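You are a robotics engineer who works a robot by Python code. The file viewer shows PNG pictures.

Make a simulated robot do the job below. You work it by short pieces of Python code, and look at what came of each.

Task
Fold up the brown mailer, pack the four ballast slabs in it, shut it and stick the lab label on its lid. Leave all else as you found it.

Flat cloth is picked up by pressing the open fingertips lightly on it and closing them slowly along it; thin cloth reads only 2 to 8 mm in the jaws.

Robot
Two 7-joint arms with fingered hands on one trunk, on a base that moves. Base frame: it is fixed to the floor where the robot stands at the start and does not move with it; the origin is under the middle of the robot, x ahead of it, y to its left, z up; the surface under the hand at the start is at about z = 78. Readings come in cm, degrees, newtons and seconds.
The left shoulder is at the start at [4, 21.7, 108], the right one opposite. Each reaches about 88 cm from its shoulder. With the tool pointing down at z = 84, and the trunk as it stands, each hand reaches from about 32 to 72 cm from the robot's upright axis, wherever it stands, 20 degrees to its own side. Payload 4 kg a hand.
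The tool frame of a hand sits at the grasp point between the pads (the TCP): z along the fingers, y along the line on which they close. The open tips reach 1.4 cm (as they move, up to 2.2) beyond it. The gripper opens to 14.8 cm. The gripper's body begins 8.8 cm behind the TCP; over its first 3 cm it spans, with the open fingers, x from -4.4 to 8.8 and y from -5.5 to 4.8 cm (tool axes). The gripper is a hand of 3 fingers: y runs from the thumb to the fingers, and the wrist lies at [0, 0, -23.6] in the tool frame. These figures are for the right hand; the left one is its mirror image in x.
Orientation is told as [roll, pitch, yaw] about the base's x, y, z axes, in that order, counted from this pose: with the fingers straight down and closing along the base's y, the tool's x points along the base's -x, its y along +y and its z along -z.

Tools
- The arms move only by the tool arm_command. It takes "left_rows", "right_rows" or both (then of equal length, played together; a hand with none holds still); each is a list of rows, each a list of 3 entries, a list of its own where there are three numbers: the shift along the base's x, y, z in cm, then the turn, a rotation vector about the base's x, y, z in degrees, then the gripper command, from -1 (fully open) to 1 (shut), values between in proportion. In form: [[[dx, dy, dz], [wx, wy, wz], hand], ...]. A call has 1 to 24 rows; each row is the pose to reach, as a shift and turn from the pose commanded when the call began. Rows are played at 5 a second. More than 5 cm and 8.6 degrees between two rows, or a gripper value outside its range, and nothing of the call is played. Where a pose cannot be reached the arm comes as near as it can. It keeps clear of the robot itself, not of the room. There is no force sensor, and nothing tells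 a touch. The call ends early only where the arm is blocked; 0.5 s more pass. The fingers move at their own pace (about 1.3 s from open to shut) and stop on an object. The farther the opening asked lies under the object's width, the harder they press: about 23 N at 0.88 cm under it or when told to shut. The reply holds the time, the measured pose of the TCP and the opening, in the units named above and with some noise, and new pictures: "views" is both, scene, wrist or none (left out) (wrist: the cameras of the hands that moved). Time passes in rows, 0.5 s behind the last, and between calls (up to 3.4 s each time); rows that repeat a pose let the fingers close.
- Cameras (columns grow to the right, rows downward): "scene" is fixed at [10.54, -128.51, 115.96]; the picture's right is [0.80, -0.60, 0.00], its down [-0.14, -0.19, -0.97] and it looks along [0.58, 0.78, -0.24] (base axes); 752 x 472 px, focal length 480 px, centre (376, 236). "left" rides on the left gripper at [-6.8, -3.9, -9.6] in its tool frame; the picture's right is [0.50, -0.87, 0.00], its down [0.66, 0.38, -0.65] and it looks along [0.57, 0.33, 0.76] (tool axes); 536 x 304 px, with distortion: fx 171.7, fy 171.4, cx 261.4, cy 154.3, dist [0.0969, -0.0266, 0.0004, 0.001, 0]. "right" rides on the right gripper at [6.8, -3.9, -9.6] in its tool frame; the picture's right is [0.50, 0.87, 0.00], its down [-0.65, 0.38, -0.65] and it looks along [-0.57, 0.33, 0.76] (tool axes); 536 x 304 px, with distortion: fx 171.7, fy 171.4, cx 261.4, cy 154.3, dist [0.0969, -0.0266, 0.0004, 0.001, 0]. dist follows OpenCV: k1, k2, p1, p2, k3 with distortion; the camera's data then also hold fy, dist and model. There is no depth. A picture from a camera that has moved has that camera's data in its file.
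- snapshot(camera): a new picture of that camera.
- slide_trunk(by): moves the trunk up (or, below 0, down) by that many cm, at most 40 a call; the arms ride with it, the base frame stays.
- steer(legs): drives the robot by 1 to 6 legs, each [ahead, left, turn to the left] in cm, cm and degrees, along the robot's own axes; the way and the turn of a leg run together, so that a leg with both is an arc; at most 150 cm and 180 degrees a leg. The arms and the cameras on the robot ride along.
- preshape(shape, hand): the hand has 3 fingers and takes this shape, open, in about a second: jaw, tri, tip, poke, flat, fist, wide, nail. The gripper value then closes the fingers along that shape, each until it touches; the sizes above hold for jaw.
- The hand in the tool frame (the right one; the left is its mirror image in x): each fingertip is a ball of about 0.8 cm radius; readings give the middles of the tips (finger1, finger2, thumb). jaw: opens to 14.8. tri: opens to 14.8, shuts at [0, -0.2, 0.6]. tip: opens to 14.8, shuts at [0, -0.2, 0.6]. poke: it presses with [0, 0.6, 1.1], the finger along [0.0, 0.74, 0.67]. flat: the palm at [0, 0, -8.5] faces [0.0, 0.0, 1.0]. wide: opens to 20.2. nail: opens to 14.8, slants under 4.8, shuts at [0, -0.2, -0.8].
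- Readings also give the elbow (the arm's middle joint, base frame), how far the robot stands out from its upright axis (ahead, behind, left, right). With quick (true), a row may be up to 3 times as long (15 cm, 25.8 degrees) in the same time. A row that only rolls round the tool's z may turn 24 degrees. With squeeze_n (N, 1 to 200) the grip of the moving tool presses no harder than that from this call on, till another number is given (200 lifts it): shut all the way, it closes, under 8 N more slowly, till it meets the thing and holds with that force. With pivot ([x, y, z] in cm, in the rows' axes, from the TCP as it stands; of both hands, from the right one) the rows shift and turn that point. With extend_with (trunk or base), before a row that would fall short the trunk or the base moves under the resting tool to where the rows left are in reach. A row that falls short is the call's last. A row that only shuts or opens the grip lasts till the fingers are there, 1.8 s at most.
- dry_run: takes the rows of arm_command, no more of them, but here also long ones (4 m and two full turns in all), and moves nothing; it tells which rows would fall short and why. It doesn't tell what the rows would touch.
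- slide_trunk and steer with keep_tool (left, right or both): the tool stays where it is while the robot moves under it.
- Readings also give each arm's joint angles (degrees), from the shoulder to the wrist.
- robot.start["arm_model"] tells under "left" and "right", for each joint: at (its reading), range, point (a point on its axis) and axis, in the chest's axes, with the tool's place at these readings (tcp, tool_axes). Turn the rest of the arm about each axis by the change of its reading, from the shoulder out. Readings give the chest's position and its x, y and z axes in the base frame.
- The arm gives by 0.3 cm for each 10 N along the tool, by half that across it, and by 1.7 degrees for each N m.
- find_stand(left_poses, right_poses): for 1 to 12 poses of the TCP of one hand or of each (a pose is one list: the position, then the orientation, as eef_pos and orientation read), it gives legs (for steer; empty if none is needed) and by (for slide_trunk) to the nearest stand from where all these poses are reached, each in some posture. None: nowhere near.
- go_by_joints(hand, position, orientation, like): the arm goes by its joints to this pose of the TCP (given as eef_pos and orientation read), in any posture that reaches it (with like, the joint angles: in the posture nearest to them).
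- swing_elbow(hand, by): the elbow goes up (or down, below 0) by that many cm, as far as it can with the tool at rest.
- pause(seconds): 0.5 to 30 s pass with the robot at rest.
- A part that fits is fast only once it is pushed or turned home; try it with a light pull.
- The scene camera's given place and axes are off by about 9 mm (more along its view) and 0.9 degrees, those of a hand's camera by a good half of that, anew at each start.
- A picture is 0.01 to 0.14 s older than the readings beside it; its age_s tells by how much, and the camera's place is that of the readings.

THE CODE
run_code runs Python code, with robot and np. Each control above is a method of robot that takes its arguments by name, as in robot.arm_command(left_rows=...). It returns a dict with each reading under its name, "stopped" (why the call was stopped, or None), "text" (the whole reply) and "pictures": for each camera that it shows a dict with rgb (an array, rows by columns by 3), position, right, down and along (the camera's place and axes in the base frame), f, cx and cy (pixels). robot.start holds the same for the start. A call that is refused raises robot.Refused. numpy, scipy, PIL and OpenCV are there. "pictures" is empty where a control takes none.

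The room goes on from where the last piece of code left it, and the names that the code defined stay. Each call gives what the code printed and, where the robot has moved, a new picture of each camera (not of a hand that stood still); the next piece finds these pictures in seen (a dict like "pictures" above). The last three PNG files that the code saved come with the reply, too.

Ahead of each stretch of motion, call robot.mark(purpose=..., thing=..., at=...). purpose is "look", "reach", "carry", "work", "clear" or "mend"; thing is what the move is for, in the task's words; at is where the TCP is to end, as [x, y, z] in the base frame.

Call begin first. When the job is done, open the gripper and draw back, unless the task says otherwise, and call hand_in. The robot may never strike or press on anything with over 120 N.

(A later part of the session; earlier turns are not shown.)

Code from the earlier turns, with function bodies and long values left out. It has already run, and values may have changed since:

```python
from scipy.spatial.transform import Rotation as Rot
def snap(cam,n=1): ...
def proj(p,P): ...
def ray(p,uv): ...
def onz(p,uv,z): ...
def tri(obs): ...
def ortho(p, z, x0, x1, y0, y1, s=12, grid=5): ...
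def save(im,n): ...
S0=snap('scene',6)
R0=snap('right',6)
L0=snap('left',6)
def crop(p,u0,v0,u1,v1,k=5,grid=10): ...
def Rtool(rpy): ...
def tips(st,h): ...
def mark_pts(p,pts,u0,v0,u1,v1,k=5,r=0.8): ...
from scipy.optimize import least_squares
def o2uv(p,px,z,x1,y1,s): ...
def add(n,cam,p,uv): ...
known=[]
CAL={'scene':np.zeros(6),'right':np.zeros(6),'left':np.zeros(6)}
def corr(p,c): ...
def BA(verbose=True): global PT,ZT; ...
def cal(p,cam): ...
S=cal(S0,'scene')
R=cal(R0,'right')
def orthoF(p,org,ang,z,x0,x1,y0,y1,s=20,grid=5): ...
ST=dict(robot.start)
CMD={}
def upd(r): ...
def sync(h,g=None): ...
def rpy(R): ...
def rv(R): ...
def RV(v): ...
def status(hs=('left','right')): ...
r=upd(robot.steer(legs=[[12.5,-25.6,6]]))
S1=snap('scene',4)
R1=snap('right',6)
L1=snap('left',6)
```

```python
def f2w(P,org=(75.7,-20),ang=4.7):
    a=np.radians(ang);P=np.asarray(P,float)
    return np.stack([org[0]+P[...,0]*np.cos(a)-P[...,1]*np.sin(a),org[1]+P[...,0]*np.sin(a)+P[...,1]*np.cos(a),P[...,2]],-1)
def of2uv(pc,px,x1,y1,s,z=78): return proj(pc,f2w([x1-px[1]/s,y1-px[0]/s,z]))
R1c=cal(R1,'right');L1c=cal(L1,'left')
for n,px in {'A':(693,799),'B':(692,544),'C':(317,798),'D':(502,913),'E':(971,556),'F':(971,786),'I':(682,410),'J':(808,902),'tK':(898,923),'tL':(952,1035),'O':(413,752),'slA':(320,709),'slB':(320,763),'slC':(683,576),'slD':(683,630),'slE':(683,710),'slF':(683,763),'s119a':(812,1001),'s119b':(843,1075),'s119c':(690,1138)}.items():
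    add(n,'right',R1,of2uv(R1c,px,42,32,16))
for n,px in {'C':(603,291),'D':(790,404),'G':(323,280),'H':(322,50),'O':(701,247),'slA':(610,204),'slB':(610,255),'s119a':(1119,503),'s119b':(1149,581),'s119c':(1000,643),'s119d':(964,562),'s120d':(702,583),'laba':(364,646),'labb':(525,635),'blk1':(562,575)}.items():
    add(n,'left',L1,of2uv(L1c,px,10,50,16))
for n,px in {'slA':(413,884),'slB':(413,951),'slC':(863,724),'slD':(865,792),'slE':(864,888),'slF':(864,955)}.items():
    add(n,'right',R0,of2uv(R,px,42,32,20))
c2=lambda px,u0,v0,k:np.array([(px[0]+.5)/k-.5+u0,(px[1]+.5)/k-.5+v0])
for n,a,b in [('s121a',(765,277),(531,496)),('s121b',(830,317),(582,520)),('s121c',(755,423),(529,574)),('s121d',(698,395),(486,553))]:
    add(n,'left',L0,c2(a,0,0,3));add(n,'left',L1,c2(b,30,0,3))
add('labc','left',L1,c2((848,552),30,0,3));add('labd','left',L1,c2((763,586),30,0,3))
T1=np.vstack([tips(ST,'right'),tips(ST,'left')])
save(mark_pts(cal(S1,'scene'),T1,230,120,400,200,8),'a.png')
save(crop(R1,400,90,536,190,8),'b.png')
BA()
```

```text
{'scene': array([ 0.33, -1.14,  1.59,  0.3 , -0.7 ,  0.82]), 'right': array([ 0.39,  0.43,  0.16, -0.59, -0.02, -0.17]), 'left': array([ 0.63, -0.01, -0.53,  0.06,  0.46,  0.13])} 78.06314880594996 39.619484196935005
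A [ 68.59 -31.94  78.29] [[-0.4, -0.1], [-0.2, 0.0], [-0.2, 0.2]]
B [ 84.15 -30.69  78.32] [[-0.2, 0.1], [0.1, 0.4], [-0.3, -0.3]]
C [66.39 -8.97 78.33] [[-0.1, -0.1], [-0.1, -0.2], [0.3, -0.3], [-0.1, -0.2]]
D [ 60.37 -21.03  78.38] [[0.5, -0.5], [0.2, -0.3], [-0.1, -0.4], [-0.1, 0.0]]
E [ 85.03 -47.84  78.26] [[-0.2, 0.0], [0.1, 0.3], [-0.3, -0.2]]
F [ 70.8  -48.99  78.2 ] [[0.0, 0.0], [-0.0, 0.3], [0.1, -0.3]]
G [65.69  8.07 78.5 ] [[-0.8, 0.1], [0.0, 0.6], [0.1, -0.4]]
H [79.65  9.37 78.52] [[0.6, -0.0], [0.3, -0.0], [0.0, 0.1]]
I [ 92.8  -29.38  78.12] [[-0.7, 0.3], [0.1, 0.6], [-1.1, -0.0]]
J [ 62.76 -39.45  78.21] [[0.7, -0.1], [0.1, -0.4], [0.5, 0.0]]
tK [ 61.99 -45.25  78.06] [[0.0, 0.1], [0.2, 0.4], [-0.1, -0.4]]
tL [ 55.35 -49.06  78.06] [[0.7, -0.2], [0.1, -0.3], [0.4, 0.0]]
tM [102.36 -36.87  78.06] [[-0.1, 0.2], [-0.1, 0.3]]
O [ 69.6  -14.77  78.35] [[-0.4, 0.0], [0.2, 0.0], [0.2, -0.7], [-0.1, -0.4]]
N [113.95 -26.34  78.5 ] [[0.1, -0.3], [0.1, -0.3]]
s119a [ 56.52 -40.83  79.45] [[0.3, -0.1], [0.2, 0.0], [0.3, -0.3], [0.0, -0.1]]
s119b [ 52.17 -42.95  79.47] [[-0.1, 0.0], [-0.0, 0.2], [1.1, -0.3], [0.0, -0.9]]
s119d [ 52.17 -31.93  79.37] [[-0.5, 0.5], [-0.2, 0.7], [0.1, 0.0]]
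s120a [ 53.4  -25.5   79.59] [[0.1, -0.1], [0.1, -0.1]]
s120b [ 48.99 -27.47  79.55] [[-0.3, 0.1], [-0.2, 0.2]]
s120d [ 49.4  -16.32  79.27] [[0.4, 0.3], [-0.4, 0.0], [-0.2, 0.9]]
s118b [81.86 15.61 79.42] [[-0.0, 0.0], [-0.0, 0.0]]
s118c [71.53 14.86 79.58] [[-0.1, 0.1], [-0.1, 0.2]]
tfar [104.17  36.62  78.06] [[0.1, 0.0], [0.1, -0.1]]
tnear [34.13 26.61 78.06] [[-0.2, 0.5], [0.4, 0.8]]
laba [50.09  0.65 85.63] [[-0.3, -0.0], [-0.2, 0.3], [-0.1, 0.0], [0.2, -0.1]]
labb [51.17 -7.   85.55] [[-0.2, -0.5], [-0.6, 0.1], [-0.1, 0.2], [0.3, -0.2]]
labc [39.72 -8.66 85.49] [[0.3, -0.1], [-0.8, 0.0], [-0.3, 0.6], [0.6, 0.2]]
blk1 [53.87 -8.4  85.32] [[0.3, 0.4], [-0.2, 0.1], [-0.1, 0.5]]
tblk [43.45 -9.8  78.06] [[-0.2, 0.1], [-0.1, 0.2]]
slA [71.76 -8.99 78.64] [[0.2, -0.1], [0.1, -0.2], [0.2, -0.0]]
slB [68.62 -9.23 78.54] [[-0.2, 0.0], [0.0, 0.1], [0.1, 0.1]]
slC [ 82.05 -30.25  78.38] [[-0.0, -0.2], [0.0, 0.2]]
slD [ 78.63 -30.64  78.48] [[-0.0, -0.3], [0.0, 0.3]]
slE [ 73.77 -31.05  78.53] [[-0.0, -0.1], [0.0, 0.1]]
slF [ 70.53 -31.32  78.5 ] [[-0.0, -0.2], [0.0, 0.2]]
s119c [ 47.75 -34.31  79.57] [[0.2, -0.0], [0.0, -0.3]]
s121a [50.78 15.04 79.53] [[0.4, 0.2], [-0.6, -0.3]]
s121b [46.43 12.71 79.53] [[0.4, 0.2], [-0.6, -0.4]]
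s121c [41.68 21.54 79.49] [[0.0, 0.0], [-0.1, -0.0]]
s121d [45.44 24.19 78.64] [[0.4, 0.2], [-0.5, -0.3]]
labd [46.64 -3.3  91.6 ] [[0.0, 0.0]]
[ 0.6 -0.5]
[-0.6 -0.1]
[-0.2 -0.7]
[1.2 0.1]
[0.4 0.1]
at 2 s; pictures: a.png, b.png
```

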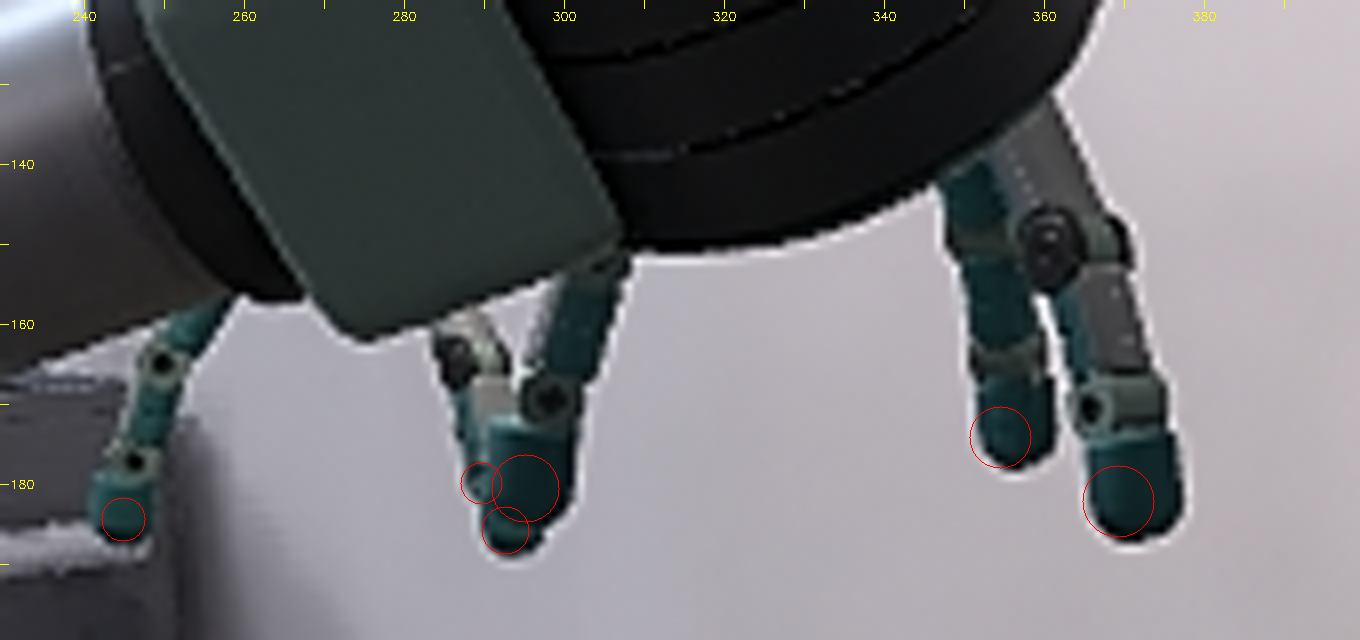

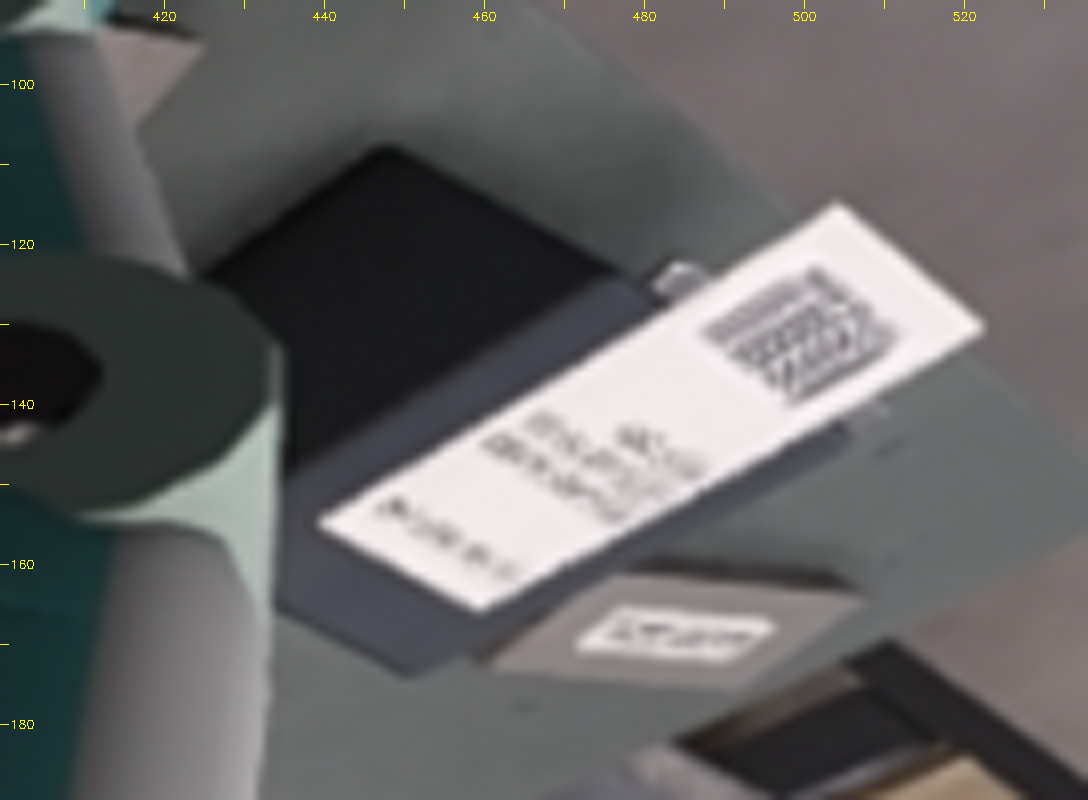

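```python
for n,px in {'labc':(837,202),'labd':(986,326),'laba':(481,611),'labb':(318,523),'tblk':(388,144)}.items(): add(n,'right',R1,c2(px,400,90,8))
for i,px in {0:(533,530),1:(1015,471),2:(1130,542),4:(120,546),5:(510,558)}.items():
    known.append(('scene',S1,T1[i]-np.array([0,0,.8]),c2(px,230,120,8)))
BA(False);print(CAL,ZT)
for n in ['A','B','C','D','E','F','G','H','I','N','slA','slB','slC','slD','slE','slF','laba','labb','labc','labd','blk1','tblk']: print(n,np.round(PT[n],2))
AM=robot.start['arm_model']
def chest():
    M=np.array(ST['chest axes']).T;U,_,Vt=np.linalg.svd(M);return np.array(ST['chest position']),U@Vt
def fk(h,q,ch=None):
    m=AM[h];c,Rc=ch or chest();Rr=np.eye(3);t=np.zeros(3);pts=[]
    for i in range(7):
        p=np.array(m['point'][i]);a=np.array(m['axis'][i]);a=a/np.linalg.norm(a)
        pts.append(c+Rc@(Rr@p+t))
        Ri=RV(a*(q[i]-m['at'][i])); t=t+Rr@(p-Ri@p); Rr=Rr@Ri
    return c+Rc@(Rr@np.array(m['tcp'])+t),Rc@Rr@np.array(m['tool_axes']).T,np.array(pts)
def ik(h,P,Rm,q0=None,ch=None):
    q0=np.array(ST[h+'_joint angles'] if q0 is None else q0,float);rg=np.array(AM[h]['range']);ch=ch or chest()
    def f(q):
        p,R_,_=fk(h,q,ch);return np.concatenate([p-P,rv(R_@Rm.T)*.3,(q-q0)*.002])
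    so=least_squares(f,np.clip(q0,rg[:,0]+3,rg[:,1]-3),bounds=(rg[:,0]+2,rg[:,1]-2))
    return np.round(so.x,1),round(float(np.linalg.norm(so.fun[:6])),2)
for h in ['left','right']:
    p,R_,pts=fk(h,ST[h+'_joint angles']);print(p,ST[h+'_eef_pos'],rpy(R_),pts[3],ST[h+'_elbow'])
```

```text
{'scene': array([ 0.28275988, -1.21811287,  1.49218921,  0.27440434, -0.63901468,
        0.79525677]), 'right': array([ 0.45861509,  0.42269305,  0.21642416, -0.59051187, -0.19785956,
       -0.20886969]), 'left': array([ 0.81768179,  0.00244852, -0.54677932,  0.1894223 ,  0.33966489,
        0.07800364])} 78.09178567266743
A [ 68.62 -32.03  78.31]
B [ 84.18 -30.79  78.35]
C [66.42 -9.11 78.35]
D [ 60.41 -21.14  78.39]
E [ 85.06 -47.93  78.3 ]
F [ 70.83 -49.06  78.23]
G [65.73  7.92 78.52]
H [79.69  9.25 78.52]
I [ 92.83 -29.49  78.15]
N [113.99 -26.48  78.54]
slA [71.78 -9.13 78.63]
slB [68.64 -9.37 78.53]
slC [ 82.1  -30.35  78.38]
slD [ 78.69 -30.73  78.48]
slE [ 73.83 -31.12  78.52]
slF [ 70.59 -31.39  78.48]
laba [50.06  0.52 85.64]
labb [51.15 -7.1  85.6 ]
labc [39.81 -8.74 85.5 ]
labd [38.8  -1.39 85.68]
blk1 [53.9  -8.53 85.34]
tblk [43.45 -9.89 78.1 ]
[ 66.09099644  -6.66058905 101.83623084] [66.56, -6.72, 101.54] [ 0.10963907 -0.05460805  5.99585359] [ 46.05337367  12.47665676 121.98474932] [45.74, 12.62, 121.86]
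[ 58.26590729 -52.25485182 107.55086787] [58.61, -52.23, 107.13] [ 0.14413563 -0.14618992  5.922308  ] [ 43.23814963 -72.65957609 119.16764497] [43.38, -72.35, 119.08]
at 2 s; pictures: none, as the robot has not moved
```

```python
BF=[75.3,-20.0,5.2];Z0=78.1
def W(u,v,z): return f2w([u,v,z+Z0],BF[:2],BF[2])
def B_(P):
    a=np.radians(BF[2]);P=np.asarray(P,float);dx=P[...,0]-BF[0];dy=P[...,1]-BF[1]
    return np.stack([dx*np.cos(a)+dy*np.sin(a),-dx*np.sin(a)+dy*np.cos(a),P[...,2]-Z0],-1)
def RB(): return RV([0,0,BF[2]])
def O(yaw=0,lu=0,lv=0):
    # tool orientation in box frame: yaw about vertical, then wrist leaned toward +u by lu / toward +v by lv (deg)
    return RB()@RV([-lv,lu,0])@Rtool([0,0,yaw])
def G(w): return float(np.clip(1-2*w/14.8,-1,1))
for yaw in [-90,90]:
    print(yaw,ik('right',W(-15,-5,1),O(yaw)),ik('right',W(-1,-5,6),O(yaw)))
print(ik('left',W(4,7,1.5),O(0,-10,35)))
print(ik('left',W(4,7,1.5),O(0,0,35)))
def mkrows(h,wps,step=4.5,astep=8.0):
    pass
def interp(a,b,t):
    return [a[0]+(b[0]-a[0])*t, RV(rv(b[1]@a[1].T)*t)@a[1], a[2]+(b[2]-a[2])*t]
def nseg(a,b,step,astep):
    return max(1,int(np.ceil(max(np.linalg.norm(b[0]-a[0])/step,np.linalg.norm(rv(b[1]@a[1].T))/astep)-1e-9)))
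def path(h,wps,step=4.5,astep=8.0,start=None):
    # wps: (pos|None,R|None,g|None[,step[,minrows]])
    a=start or CMD[h];out=[]
    for w in wps:
        b=[a[0] if w[0] is None else np.array(w[0],float),a[1] if w[1] is None else w[1],a[2] if w[2] is None else w[2]]
        n=nseg(a,b,w[3] if len(w)>3 and w[3] else step,astep)
        if len(w)>4:n=max(n,w[4])
        out+=[interp(a,b,(i+1)/n) for i in range(n)];a=b
    return out
def torows(h,ps):
    a=CMD[h];return [[[round(float(x),3) for x in p[0]-a[0]],[round(float(x),3) for x in rv(p[1]@a[1].T)],round(float(np.clip(p[2],-1,1)),4)] for p in ps]
def play(left=None,right=None,verbose=True,**kw):
    P={h:list(p) for h,p in (('left',left),('right',right)) if p}
    n=max(len(p) for p in P.values())
    for h in P: P[h]+= [P[h][-1]]*(n-len(P[h]))
    k=int(np.ceil(n/24));sz=int(np.ceil(n/k))
    for i in range(0,n,sz):
        r=upd(robot.arm_command(**{h+'_rows':torows(h,P[h][i:i+sz]) for h in P},**kw))
        for h in P: CMD[h]=list(P[h][i:i+sz][-1])
        if r['stopped']:
            print('STOPPED',r['text'])
            for h in P: sync(h)
            return False
    if verbose: status(P.keys())
    return True
def dry(left=None,right=None):
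    P={h:list(p) for h,p in (('left',left),('right',right)) if p}
    n=max(len(p) for p in P.values())
    for h in P: P[h]+= [P[h][-1]]*(n-len(P[h]))
    idx=np.unique(np.round(np.linspace(0,n-1,min(n,24))).astype(int))
    print(robot.dry_run(**{h+'_rows':torows(h,[P[h][i] for i in idx]) for h in P})['text'])
pl=path('left',[(W(4,7,8),O(0,-10,35),1),(W(4,7,2.5),None,None)])
pr=path('right',[(W(-15,-5,8),O(-90),G(4.4)),(W(-15,-5,1),None,None),(W(-6,-5,8),None,None),(W(-1,-5,6),None,None)])
dry(pl,pr)
```

```text
-90 (array([  66.7,   16.1,  -61.3,   83.9, -162. ,  148.8,  170. ]), 6.27) (array([  79.3,    5.7,  -63.3,   52.8, -162. ,  134.9,  170. ]), 1.61)
90 (array([  83.2,   22.7,  -90.8,  102.8, -130.9,  106.8,   47.1]), 0.0) (array([  89.8,   11.5,  -90.6,   62.4, -124.7,  108.6,   16.9]), 0.0)
(array([ 75.7,  23.3, -79. ,  61.1, -98.8,  71.1, -80.7]), 0.0)
(array([ 78.8,  15.4, -81.3,  41.6, -93.3,  85.9, -96.5]), 0.0)
right hand would fall short: row 10, 11, 12, 13, 14, 15, 16, 17, 18, 19 (row 10: joint 5, 7 at its end (1 is at the shoulder); short by 0.9 cm and 2.0 degrees; another posture of the arm reaches the last pose; with extend_with the robot looks for a place from which the rows are in reach)
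left fingertips at the last pose, as now bent (base frame): [[85.3, -8.4, 79.0], [71.5, -10.4, 76.6], [78.7, -19.5, 84.8]]
right fingertips at the last pose, as now bent (base frame): [[78.0, -17.5, 83.6], [79.3, -31.6, 83.7], [66.4, -25.6, 83.6]]
at 2 s; pictures: scene
```

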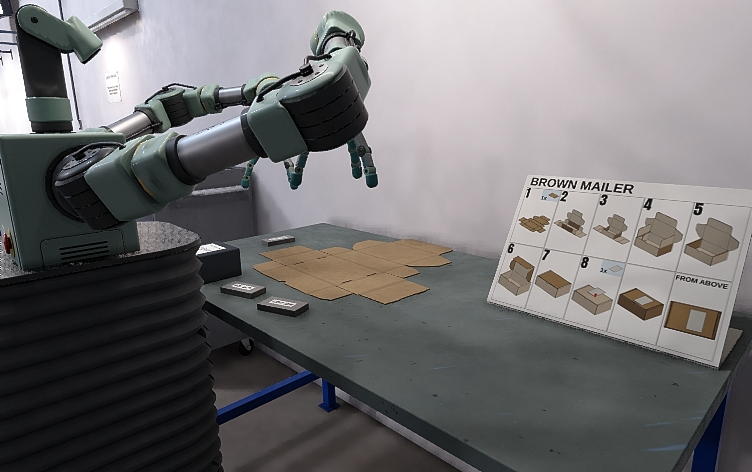

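```python
pl=path('left',[(W(4,7,9),O(0,-10,35),1),(W(4,7,3),None,None)])
pr=path('right',[(W(-15.5,-5,12),O(30,-6,0),G(4.0)),(W(-15.5,-5,3.5),None,None)])
robot.mark(purpose='reach',thing='brown mailer',at=list(W(-15.5,-5,3.5)))
r=upd(robot.preshape(shape='nail',hand='right'));print(ST['right_fingertips'],ST['right_grip_width'])
play(pl,pr)
```

```text
[[7.12, 4.09, 0.59], [-7.02, 4.1, 0.59], [-0.01, -8.25, 0.56]] 14.78
left pos [78.41, -12.43, 80.91] err [-0.24  0.24 -0.19] rerr [-0.2 -0.3 -0. ] w 4.05 q [76.8, 24.9, -78.4, 64.9, -99.9, 72.0, -78.2] tips [[-2.18, 1.33, 0.61], [2.05, 1.17, 0.63], [0.08, -3.23, 0.6]]
right pos [60.12, -26.58, 81.8] err [-0.2 -0.2  0.2] rerr [-0.   0.1 -0. ] w 3.89 q [81.2, 24.1, -83.7, 111.9, -142.0, 117.1, 108.0] tips [[2.38, 1.35, -0.73], [-2.39, 1.38, -0.83], [-0.01, -2.76, -0.78]]
t 6.5 stopped None chest [14.52, -24.8, 107.95]
at 7 s; pictures: scene, right, left
```

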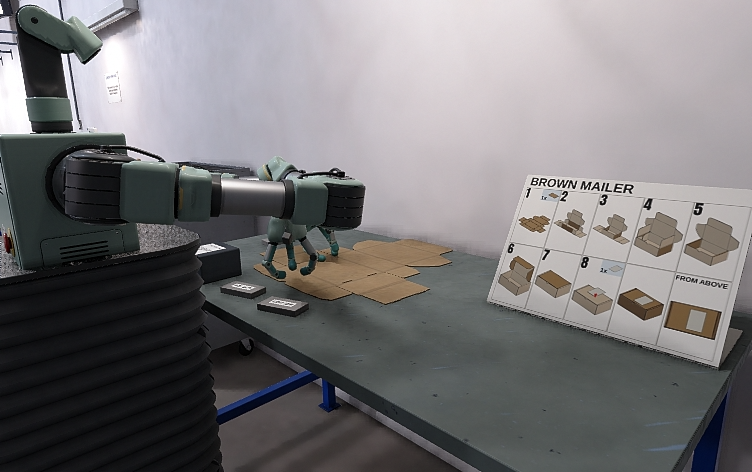

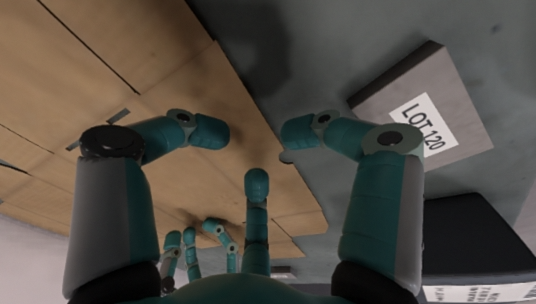

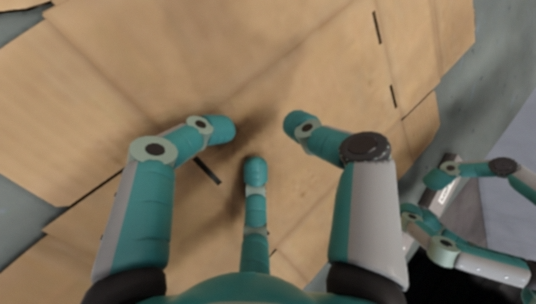

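```python
r=upd(robot.snapshot(camera='left'));print(r['text'])
S2=snap('scene',4);R2=snap('right',4);L2=snap('left',4)
print(B_(tips(ST,'left')),B_(tips(ST,'right')))
save(mark_pts(cal(R2,'right'),np.vstack([tips(ST,'right'),tips(ST,'left')]),130,70,400,280,5),'a.png')
save(mark_pts(cal(S2,'scene'),np.vstack([tips(ST,'right'),tips(ST,'left')]),240,210,360,300,10),'b.png')
save(mark_pts(cal(L2,'left'),np.vstack([tips(ST,'right'),tips(ST,'left')]),150,70,536,280,4),'c.png')
```

```text
taken
[[6.10334343 8.10589224 1.9211289 ]
 [1.93291088 7.74539604 1.29149817]
 [3.62835781 4.26918519 4.16955616]] [[-18.51069966  -5.19592988   4.14417124]
 [-14.42547382  -2.78712946   4.66610078]
 [-14.41448458  -7.56251531   4.62061163]]
at 8 s; pictures: a.png, b.png, c.png
```

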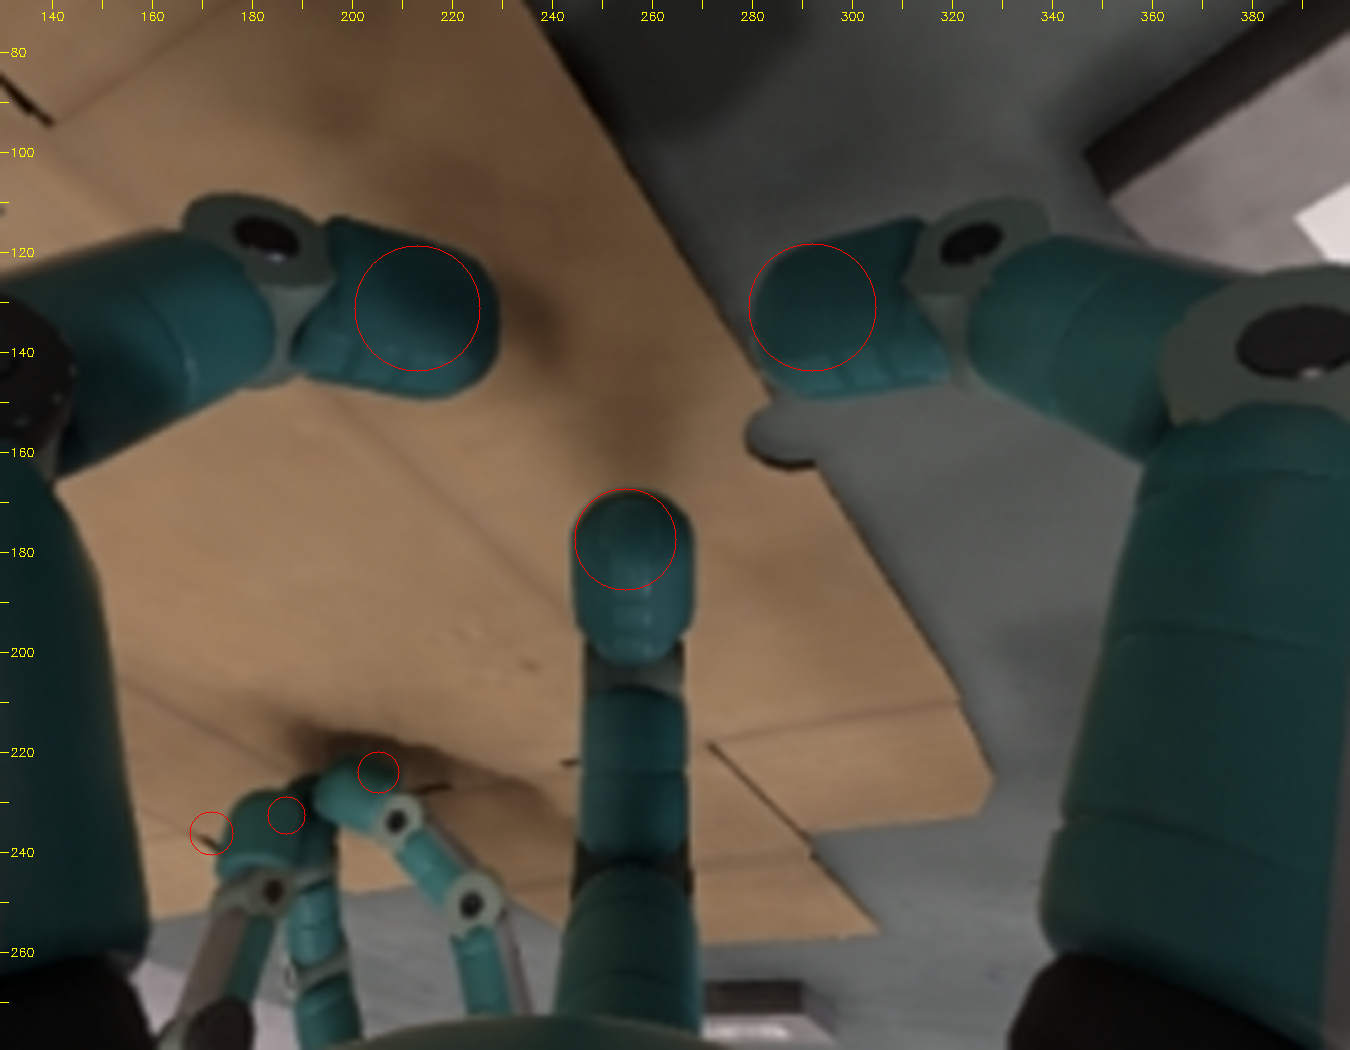

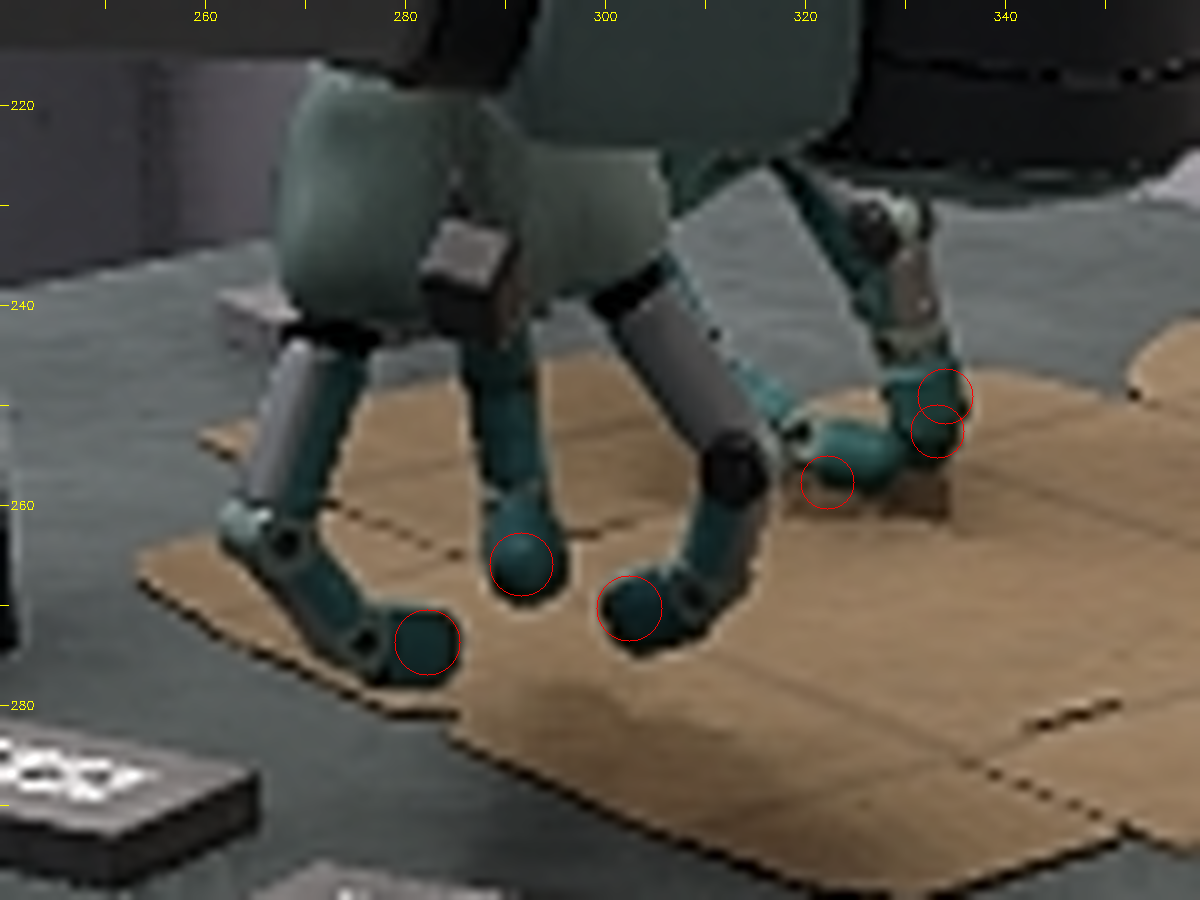

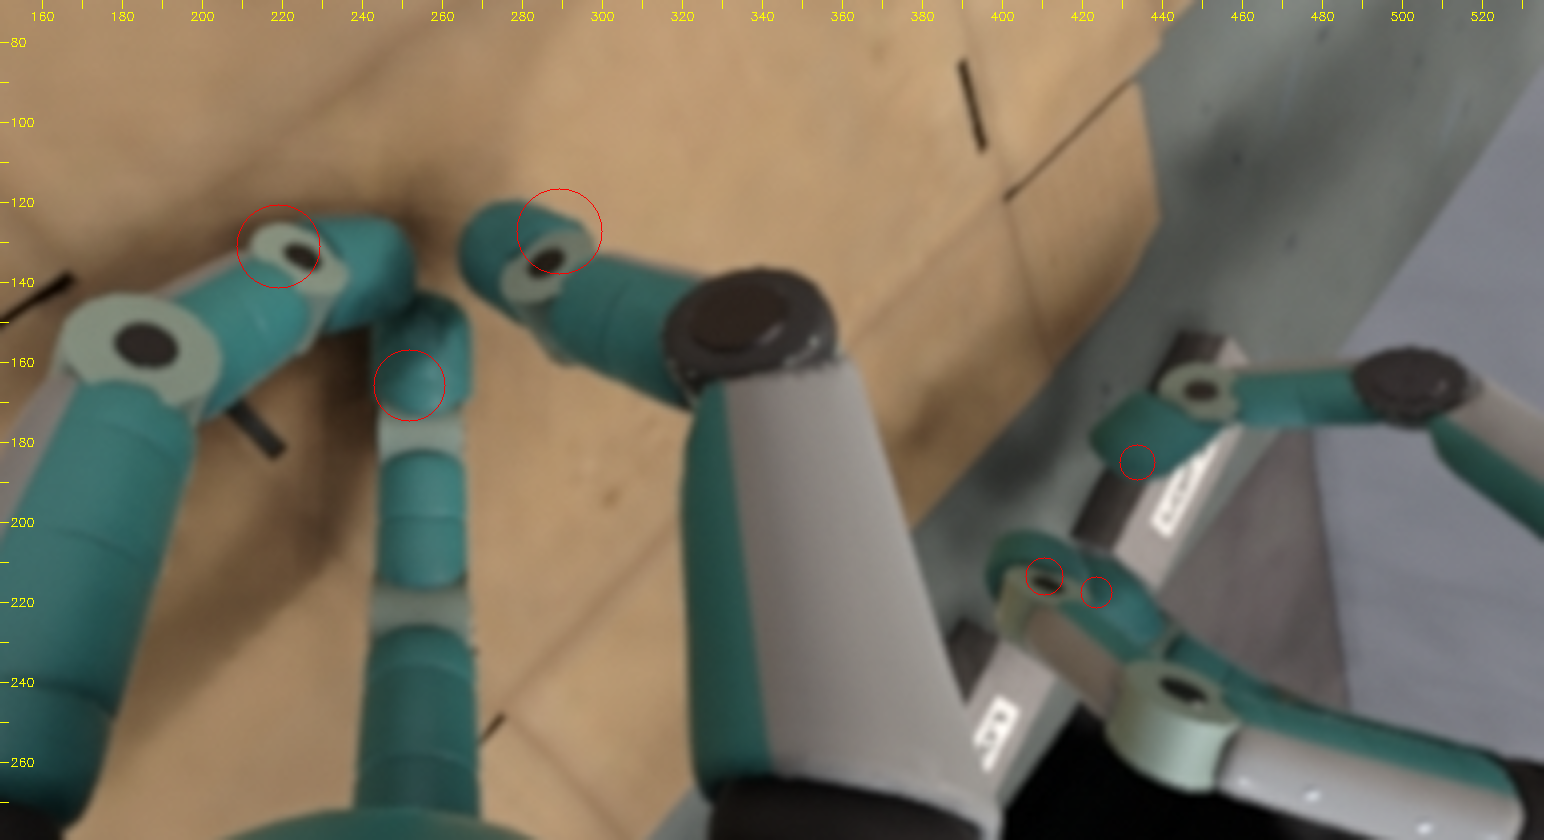

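```python
robot.mark(purpose='reach',thing='brown mailer',at=list(W(-14.7,-5,0.2)))
pl=path('left',[(W(4,7,1.8),None,None,0.4)])
pr=path('right',[(W(-14.7,-5,1.0),None,None,1.5),(W(-14.7,-5,0.1),None,None,0.4)])
play(pl,pr)
print(B_(tips(ST,'left')),B_(tips(ST,'right')))
def view(cam,u0,v0,u1,v1,k,name,n=2,pts=None):
    p=snap(cam,n);pc=cal(p,cam);LAST[cam]=p
    save(mark_pts(pc,pts if pts is not None else [],u0,v0,u1,v1,k),name);return pc
LAST={}
view('right',150,70,400,230,6,'a.png');view('scene',240,220,360,310,10,'b.png');
```

```text
left pos [78.39, -12.37, 79.86] err [-0.26  0.3  -0.04] rerr [-0.2 -0.2 -0. ] w 0.0 q [75.8, 24.5, -78.4, 63.8, -99.7, 71.2, -79.1] tips [[-0.55, 0.23, 0.62], [0.48, 0.26, 0.59], [-0.03, -0.79, 0.55]]
right pos [61.0, -26.24, 78.49] err [-0.11  0.07  0.29] rerr [-0.   0.1 -0. ] w 3.89 q [78.0, 23.6, -85.2, 108.7, -144.2, 113.7, 107.3] tips [[2.38, 1.35, -0.73], [-2.39, 1.38, -0.83], [-0.01, -2.76, -0.78]]
t 9.0 stopped None chest [14.47, -24.8, 107.95]
[[4.42478226 7.17877965 1.22151536]
 [3.4069676  7.1673524  1.05835063]
 [3.84664308 6.35878424 1.77744937]] [[-17.60350631  -4.93708585   0.83417124]
 [-13.51828048  -2.52828544   1.35610078]
 [-13.50729123  -7.30367128   1.31061163]]
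at 9 s; pictures: scene, right, left, a.png, b.png
```

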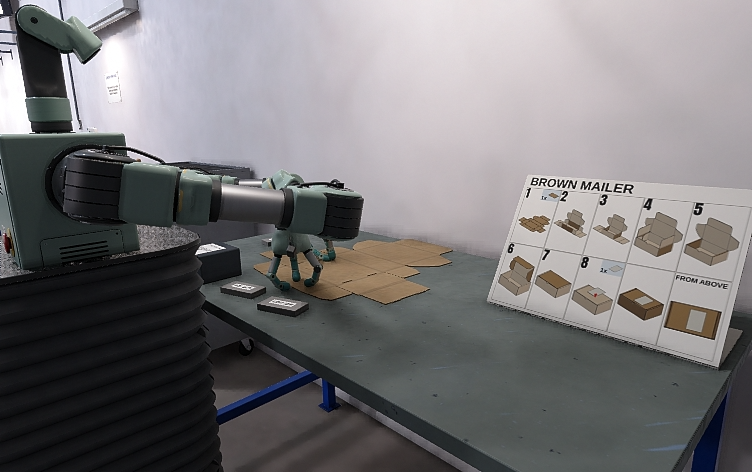

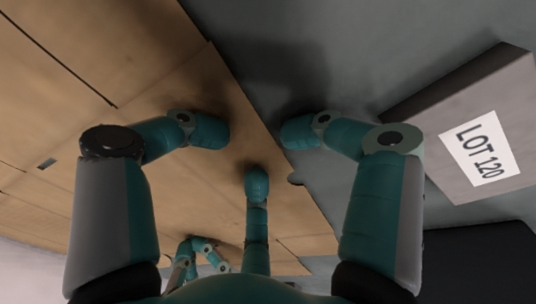

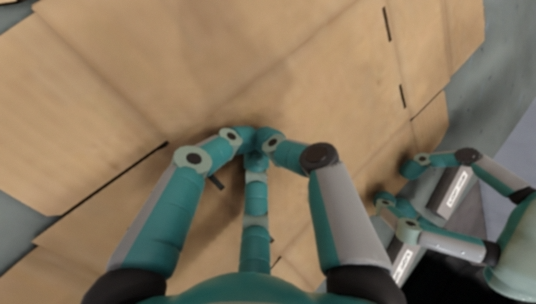

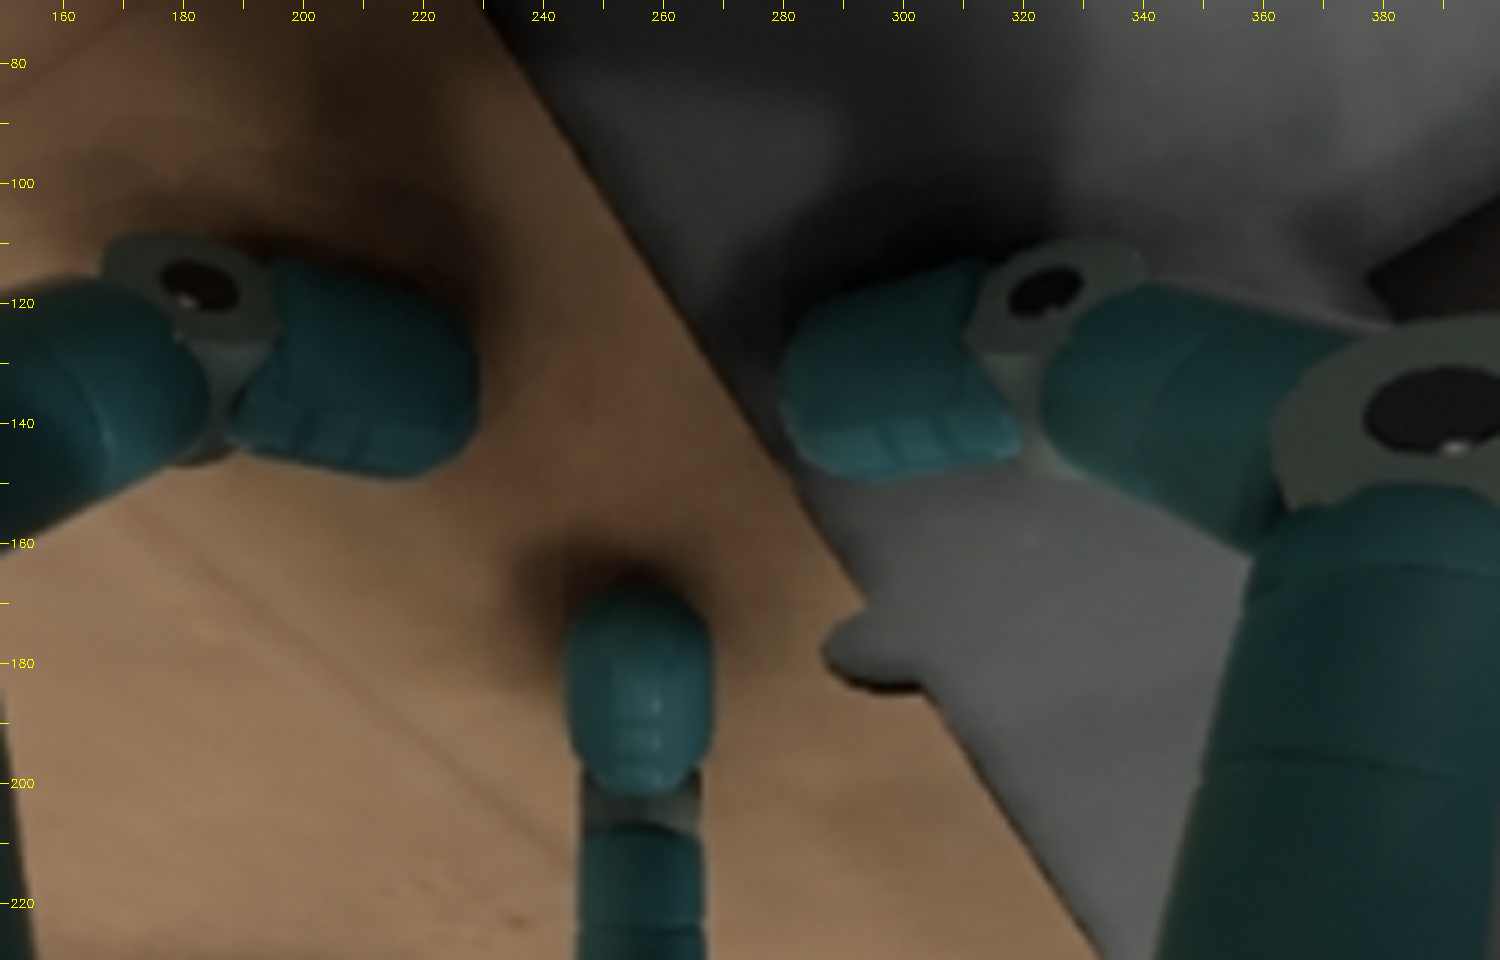

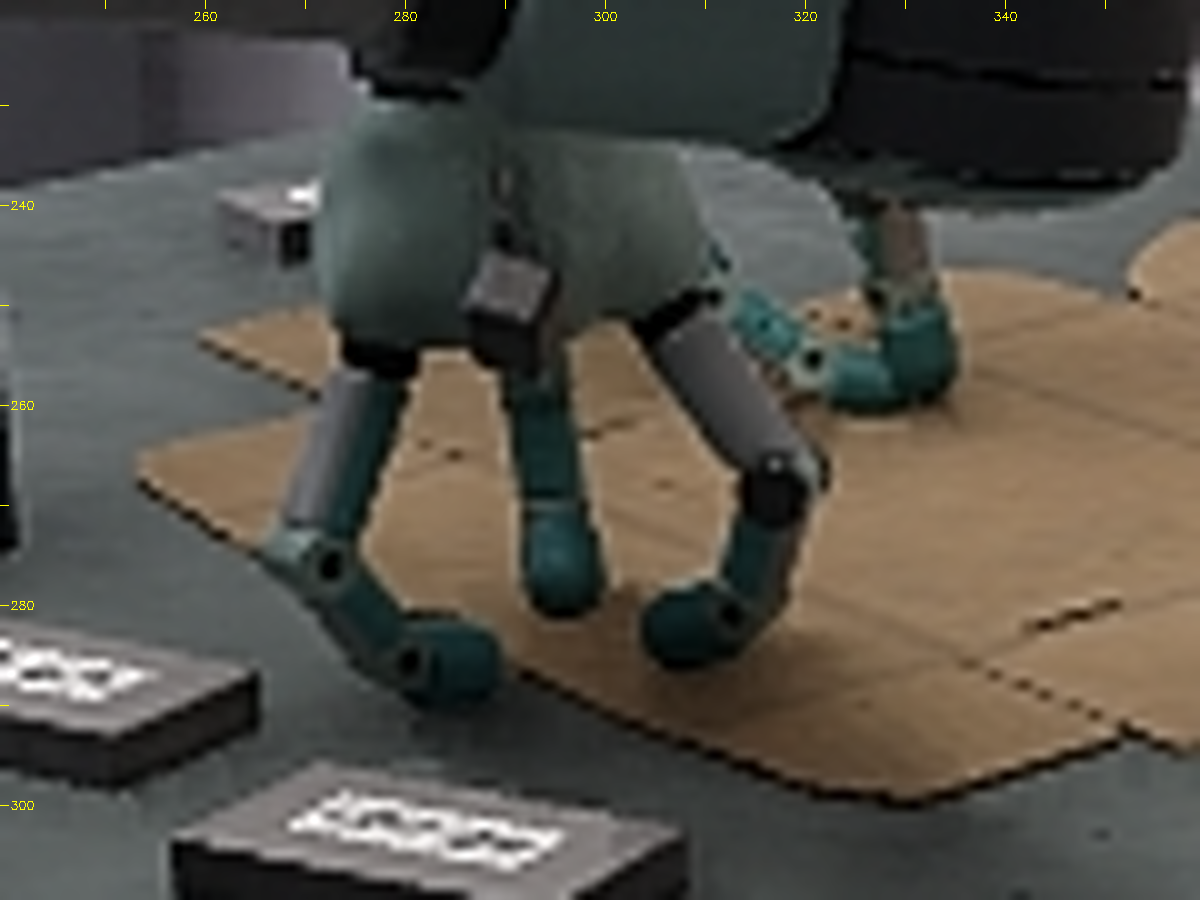

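```python
pl=path('left',[(W(4,7,1.45),None,None,0.4)])
pr=path('right',[(W(-14.7,-5,-0.2),None,None,0.4)])
play(pl,pr)
print(B_(tips(ST,'left')),B_(tips(ST,'right')))
```

```text
left pos [78.38, -12.34, 79.83] err [-0.27  0.33  0.28] rerr [-0.2 -0.3 -0. ] w 0.0 q [75.7, 24.5, -78.3, 63.6, -99.6, 71.1, -79.4] tips [[-0.55, 0.23, 0.62], [0.52, 0.1, 0.53], [-0.01, -0.73, 0.64]]
right pos [60.88, -26.21, 78.17] err [-0.23  0.1   0.27] rerr [-0.   0.1 -0. ] w 3.91 q [77.6, 23.6, -85.3, 108.5, -144.3, 113.5, 107.4] tips [[2.43, 1.39, -0.9], [-2.39, 1.38, -0.83], [-0.01, -2.76, -0.78]]
t 9.7 stopped None chest [14.46, -24.79, 107.9]
[[4.41847995 7.20961164 1.19264673]
 [3.34290984 7.09985821 1.16097467]
 [3.83787261 6.38587691 1.63756943]] [[-17.80076999  -4.88652883   0.6767363 ]
 [-13.63506763  -2.487533     1.03610078]
 [-13.62407838  -7.26291884   0.99061163]]
at 10 s; pictures: scene
```

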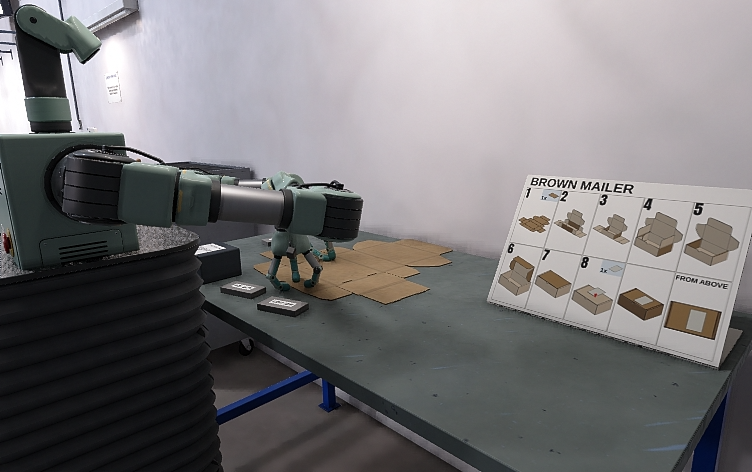

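```python
robot.mark(purpose='work',thing='brown mailer',at=list(W(-13.4,-5,-0.1)))
pr=path('right',[(W(-13.4,-5,-0.12),None,None,0.35)])
play(None,pr)
print(B_(tips(ST,'right')))
view('right',150,70,400,230,6,'a.png');view('scene',240,220,360,310,10,'b.png');
```

```text
right pos [62.02, -25.96, 78.25] err [-0.39  0.23  0.27] rerr [-0.1  0.3 -0. ] w 4.05 q [77.9, 23.1, -85.1, 105.7, -143.5, 112.8, 105.4] tips [[2.5, 1.54, -0.84], [-2.39, 1.38, -0.83], [-0.01, -2.76, -0.78]]
t 11.1 stopped None chest [14.42, -24.79, 107.89]
[[-16.7693772   -4.64627062   0.69468755]
 [-12.47371578  -2.34144946   1.1104909 ]
 [-12.46217496  -7.11684466   1.06613443]]
at 11 s; pictures: scene, right, a.png, b.png
```

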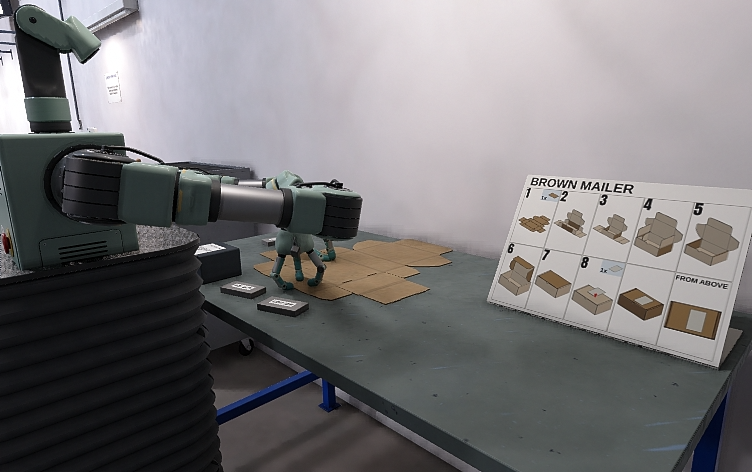

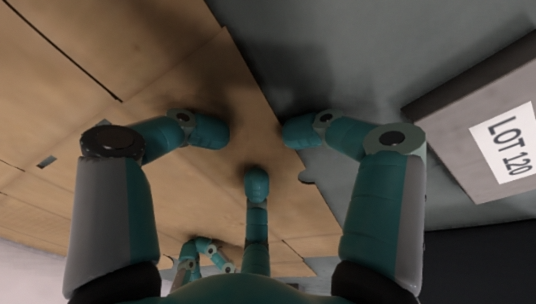

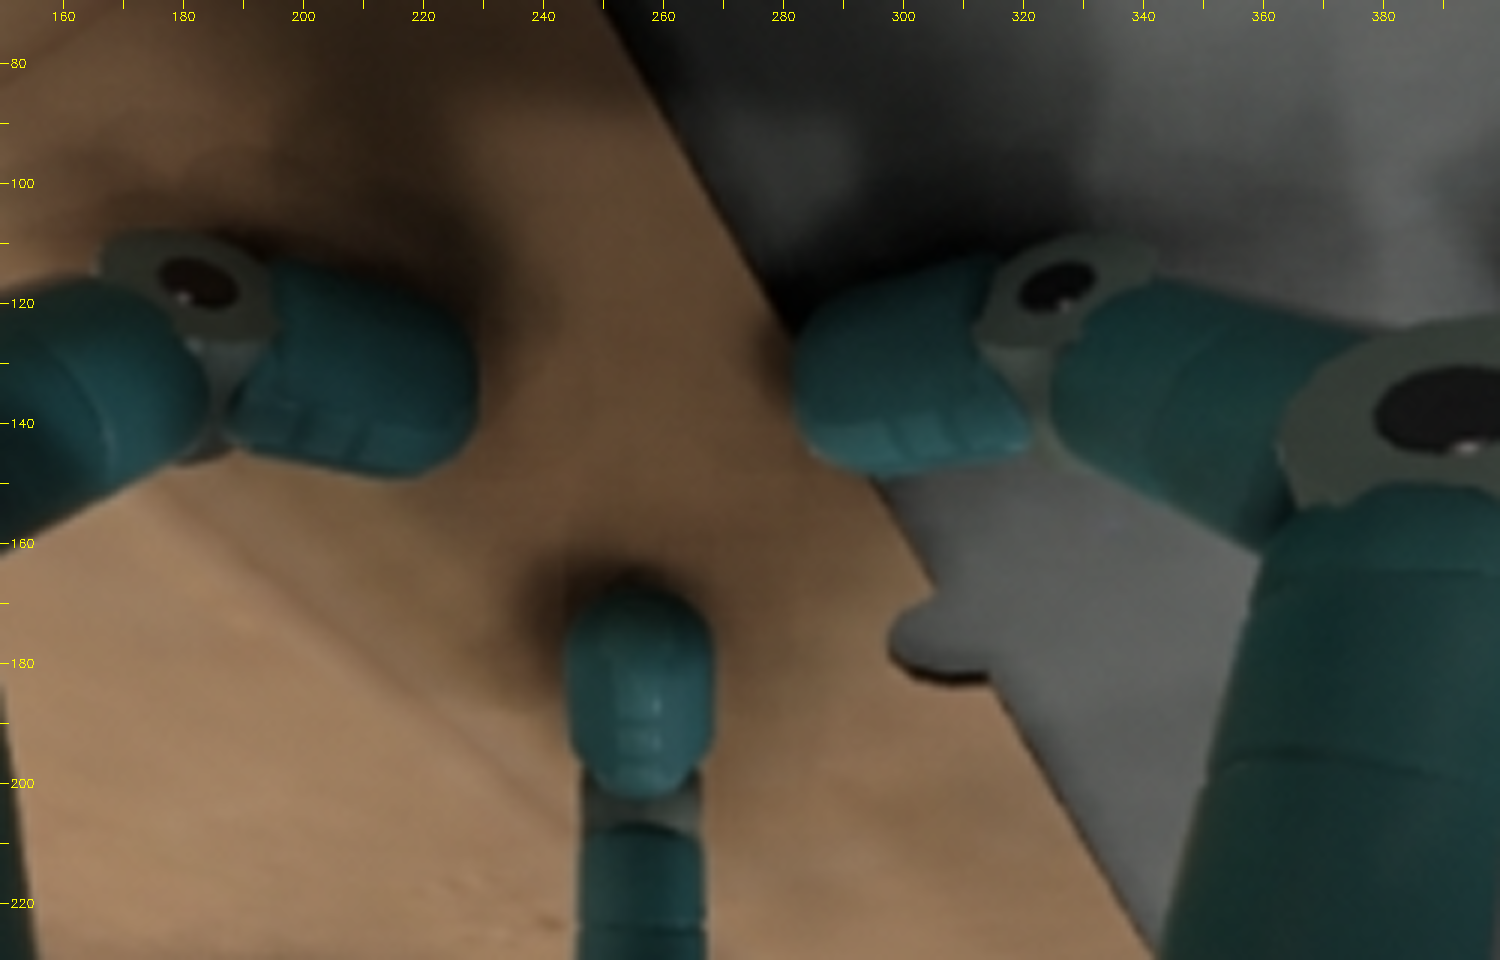

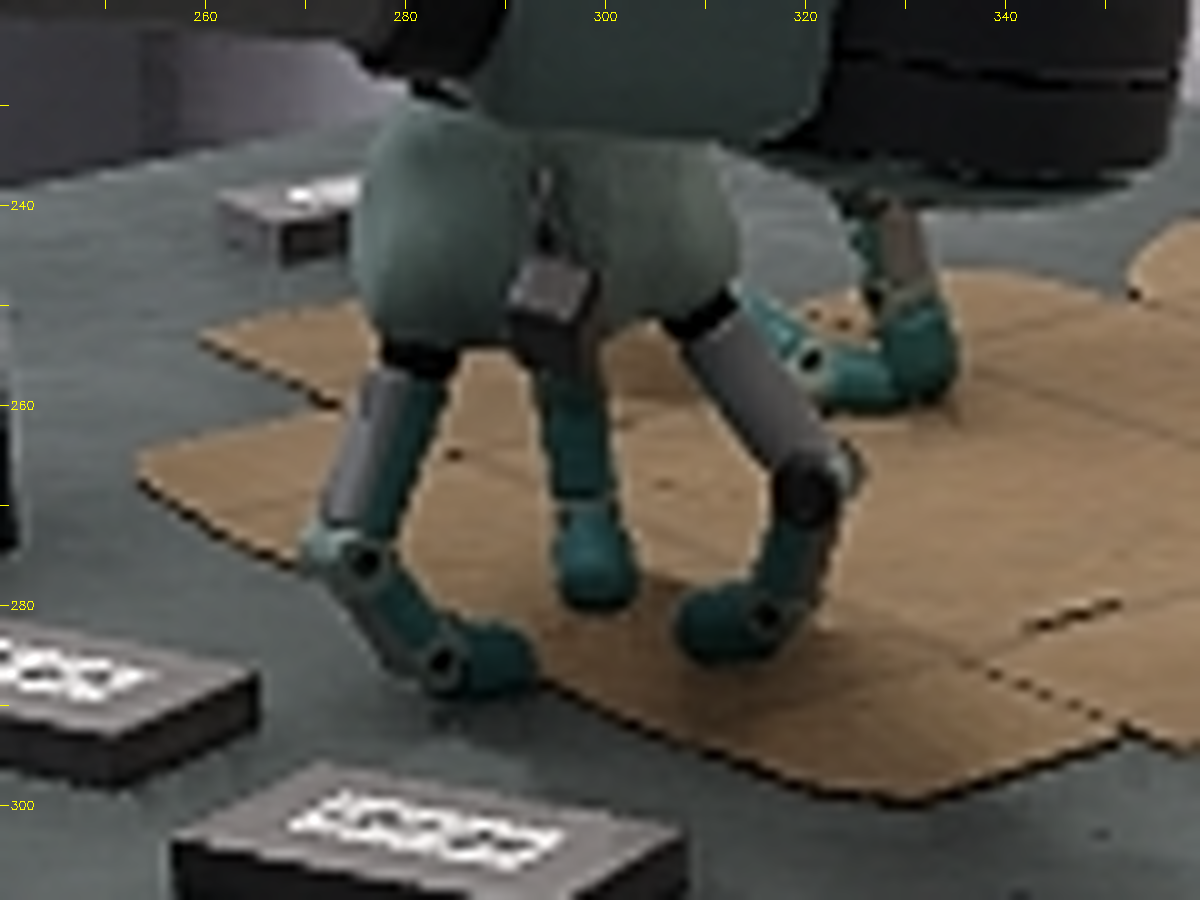

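```python
prevS=LAST['scene'];prevR=LAST['right']
pr=path('right',[(W(-12.8,-5,-0.1),None,None,0.3)])
play(None,pr)
print(B_(tips(ST,'right')))
view('right',150,70,400,230,6,'a.png');view('scene',240,220,360,310,10,'b.png');
```

```text
right pos [62.54, -25.87, 78.4] err [-0.47  0.27  0.4 ] rerr [-0.1  0.5 -0. ] w 4.05 q [78.2, 22.7, -85.0, 104.1, -142.9, 112.6, 104.3] tips [[2.66, 1.43, -0.65], [-2.39, 1.38, -0.83], [-0.01, -2.76, -0.78]]
t 12.3 stopped None chest [14.3, -24.86, 107.98]
[[-16.30636187  -4.77955038   0.65946419]
 [-11.94432064  -2.29852438   1.25486849]
 [-11.93225284  -7.07392863   1.21164046]]
at 12 s; pictures: scene, right, a.png, b.png
```

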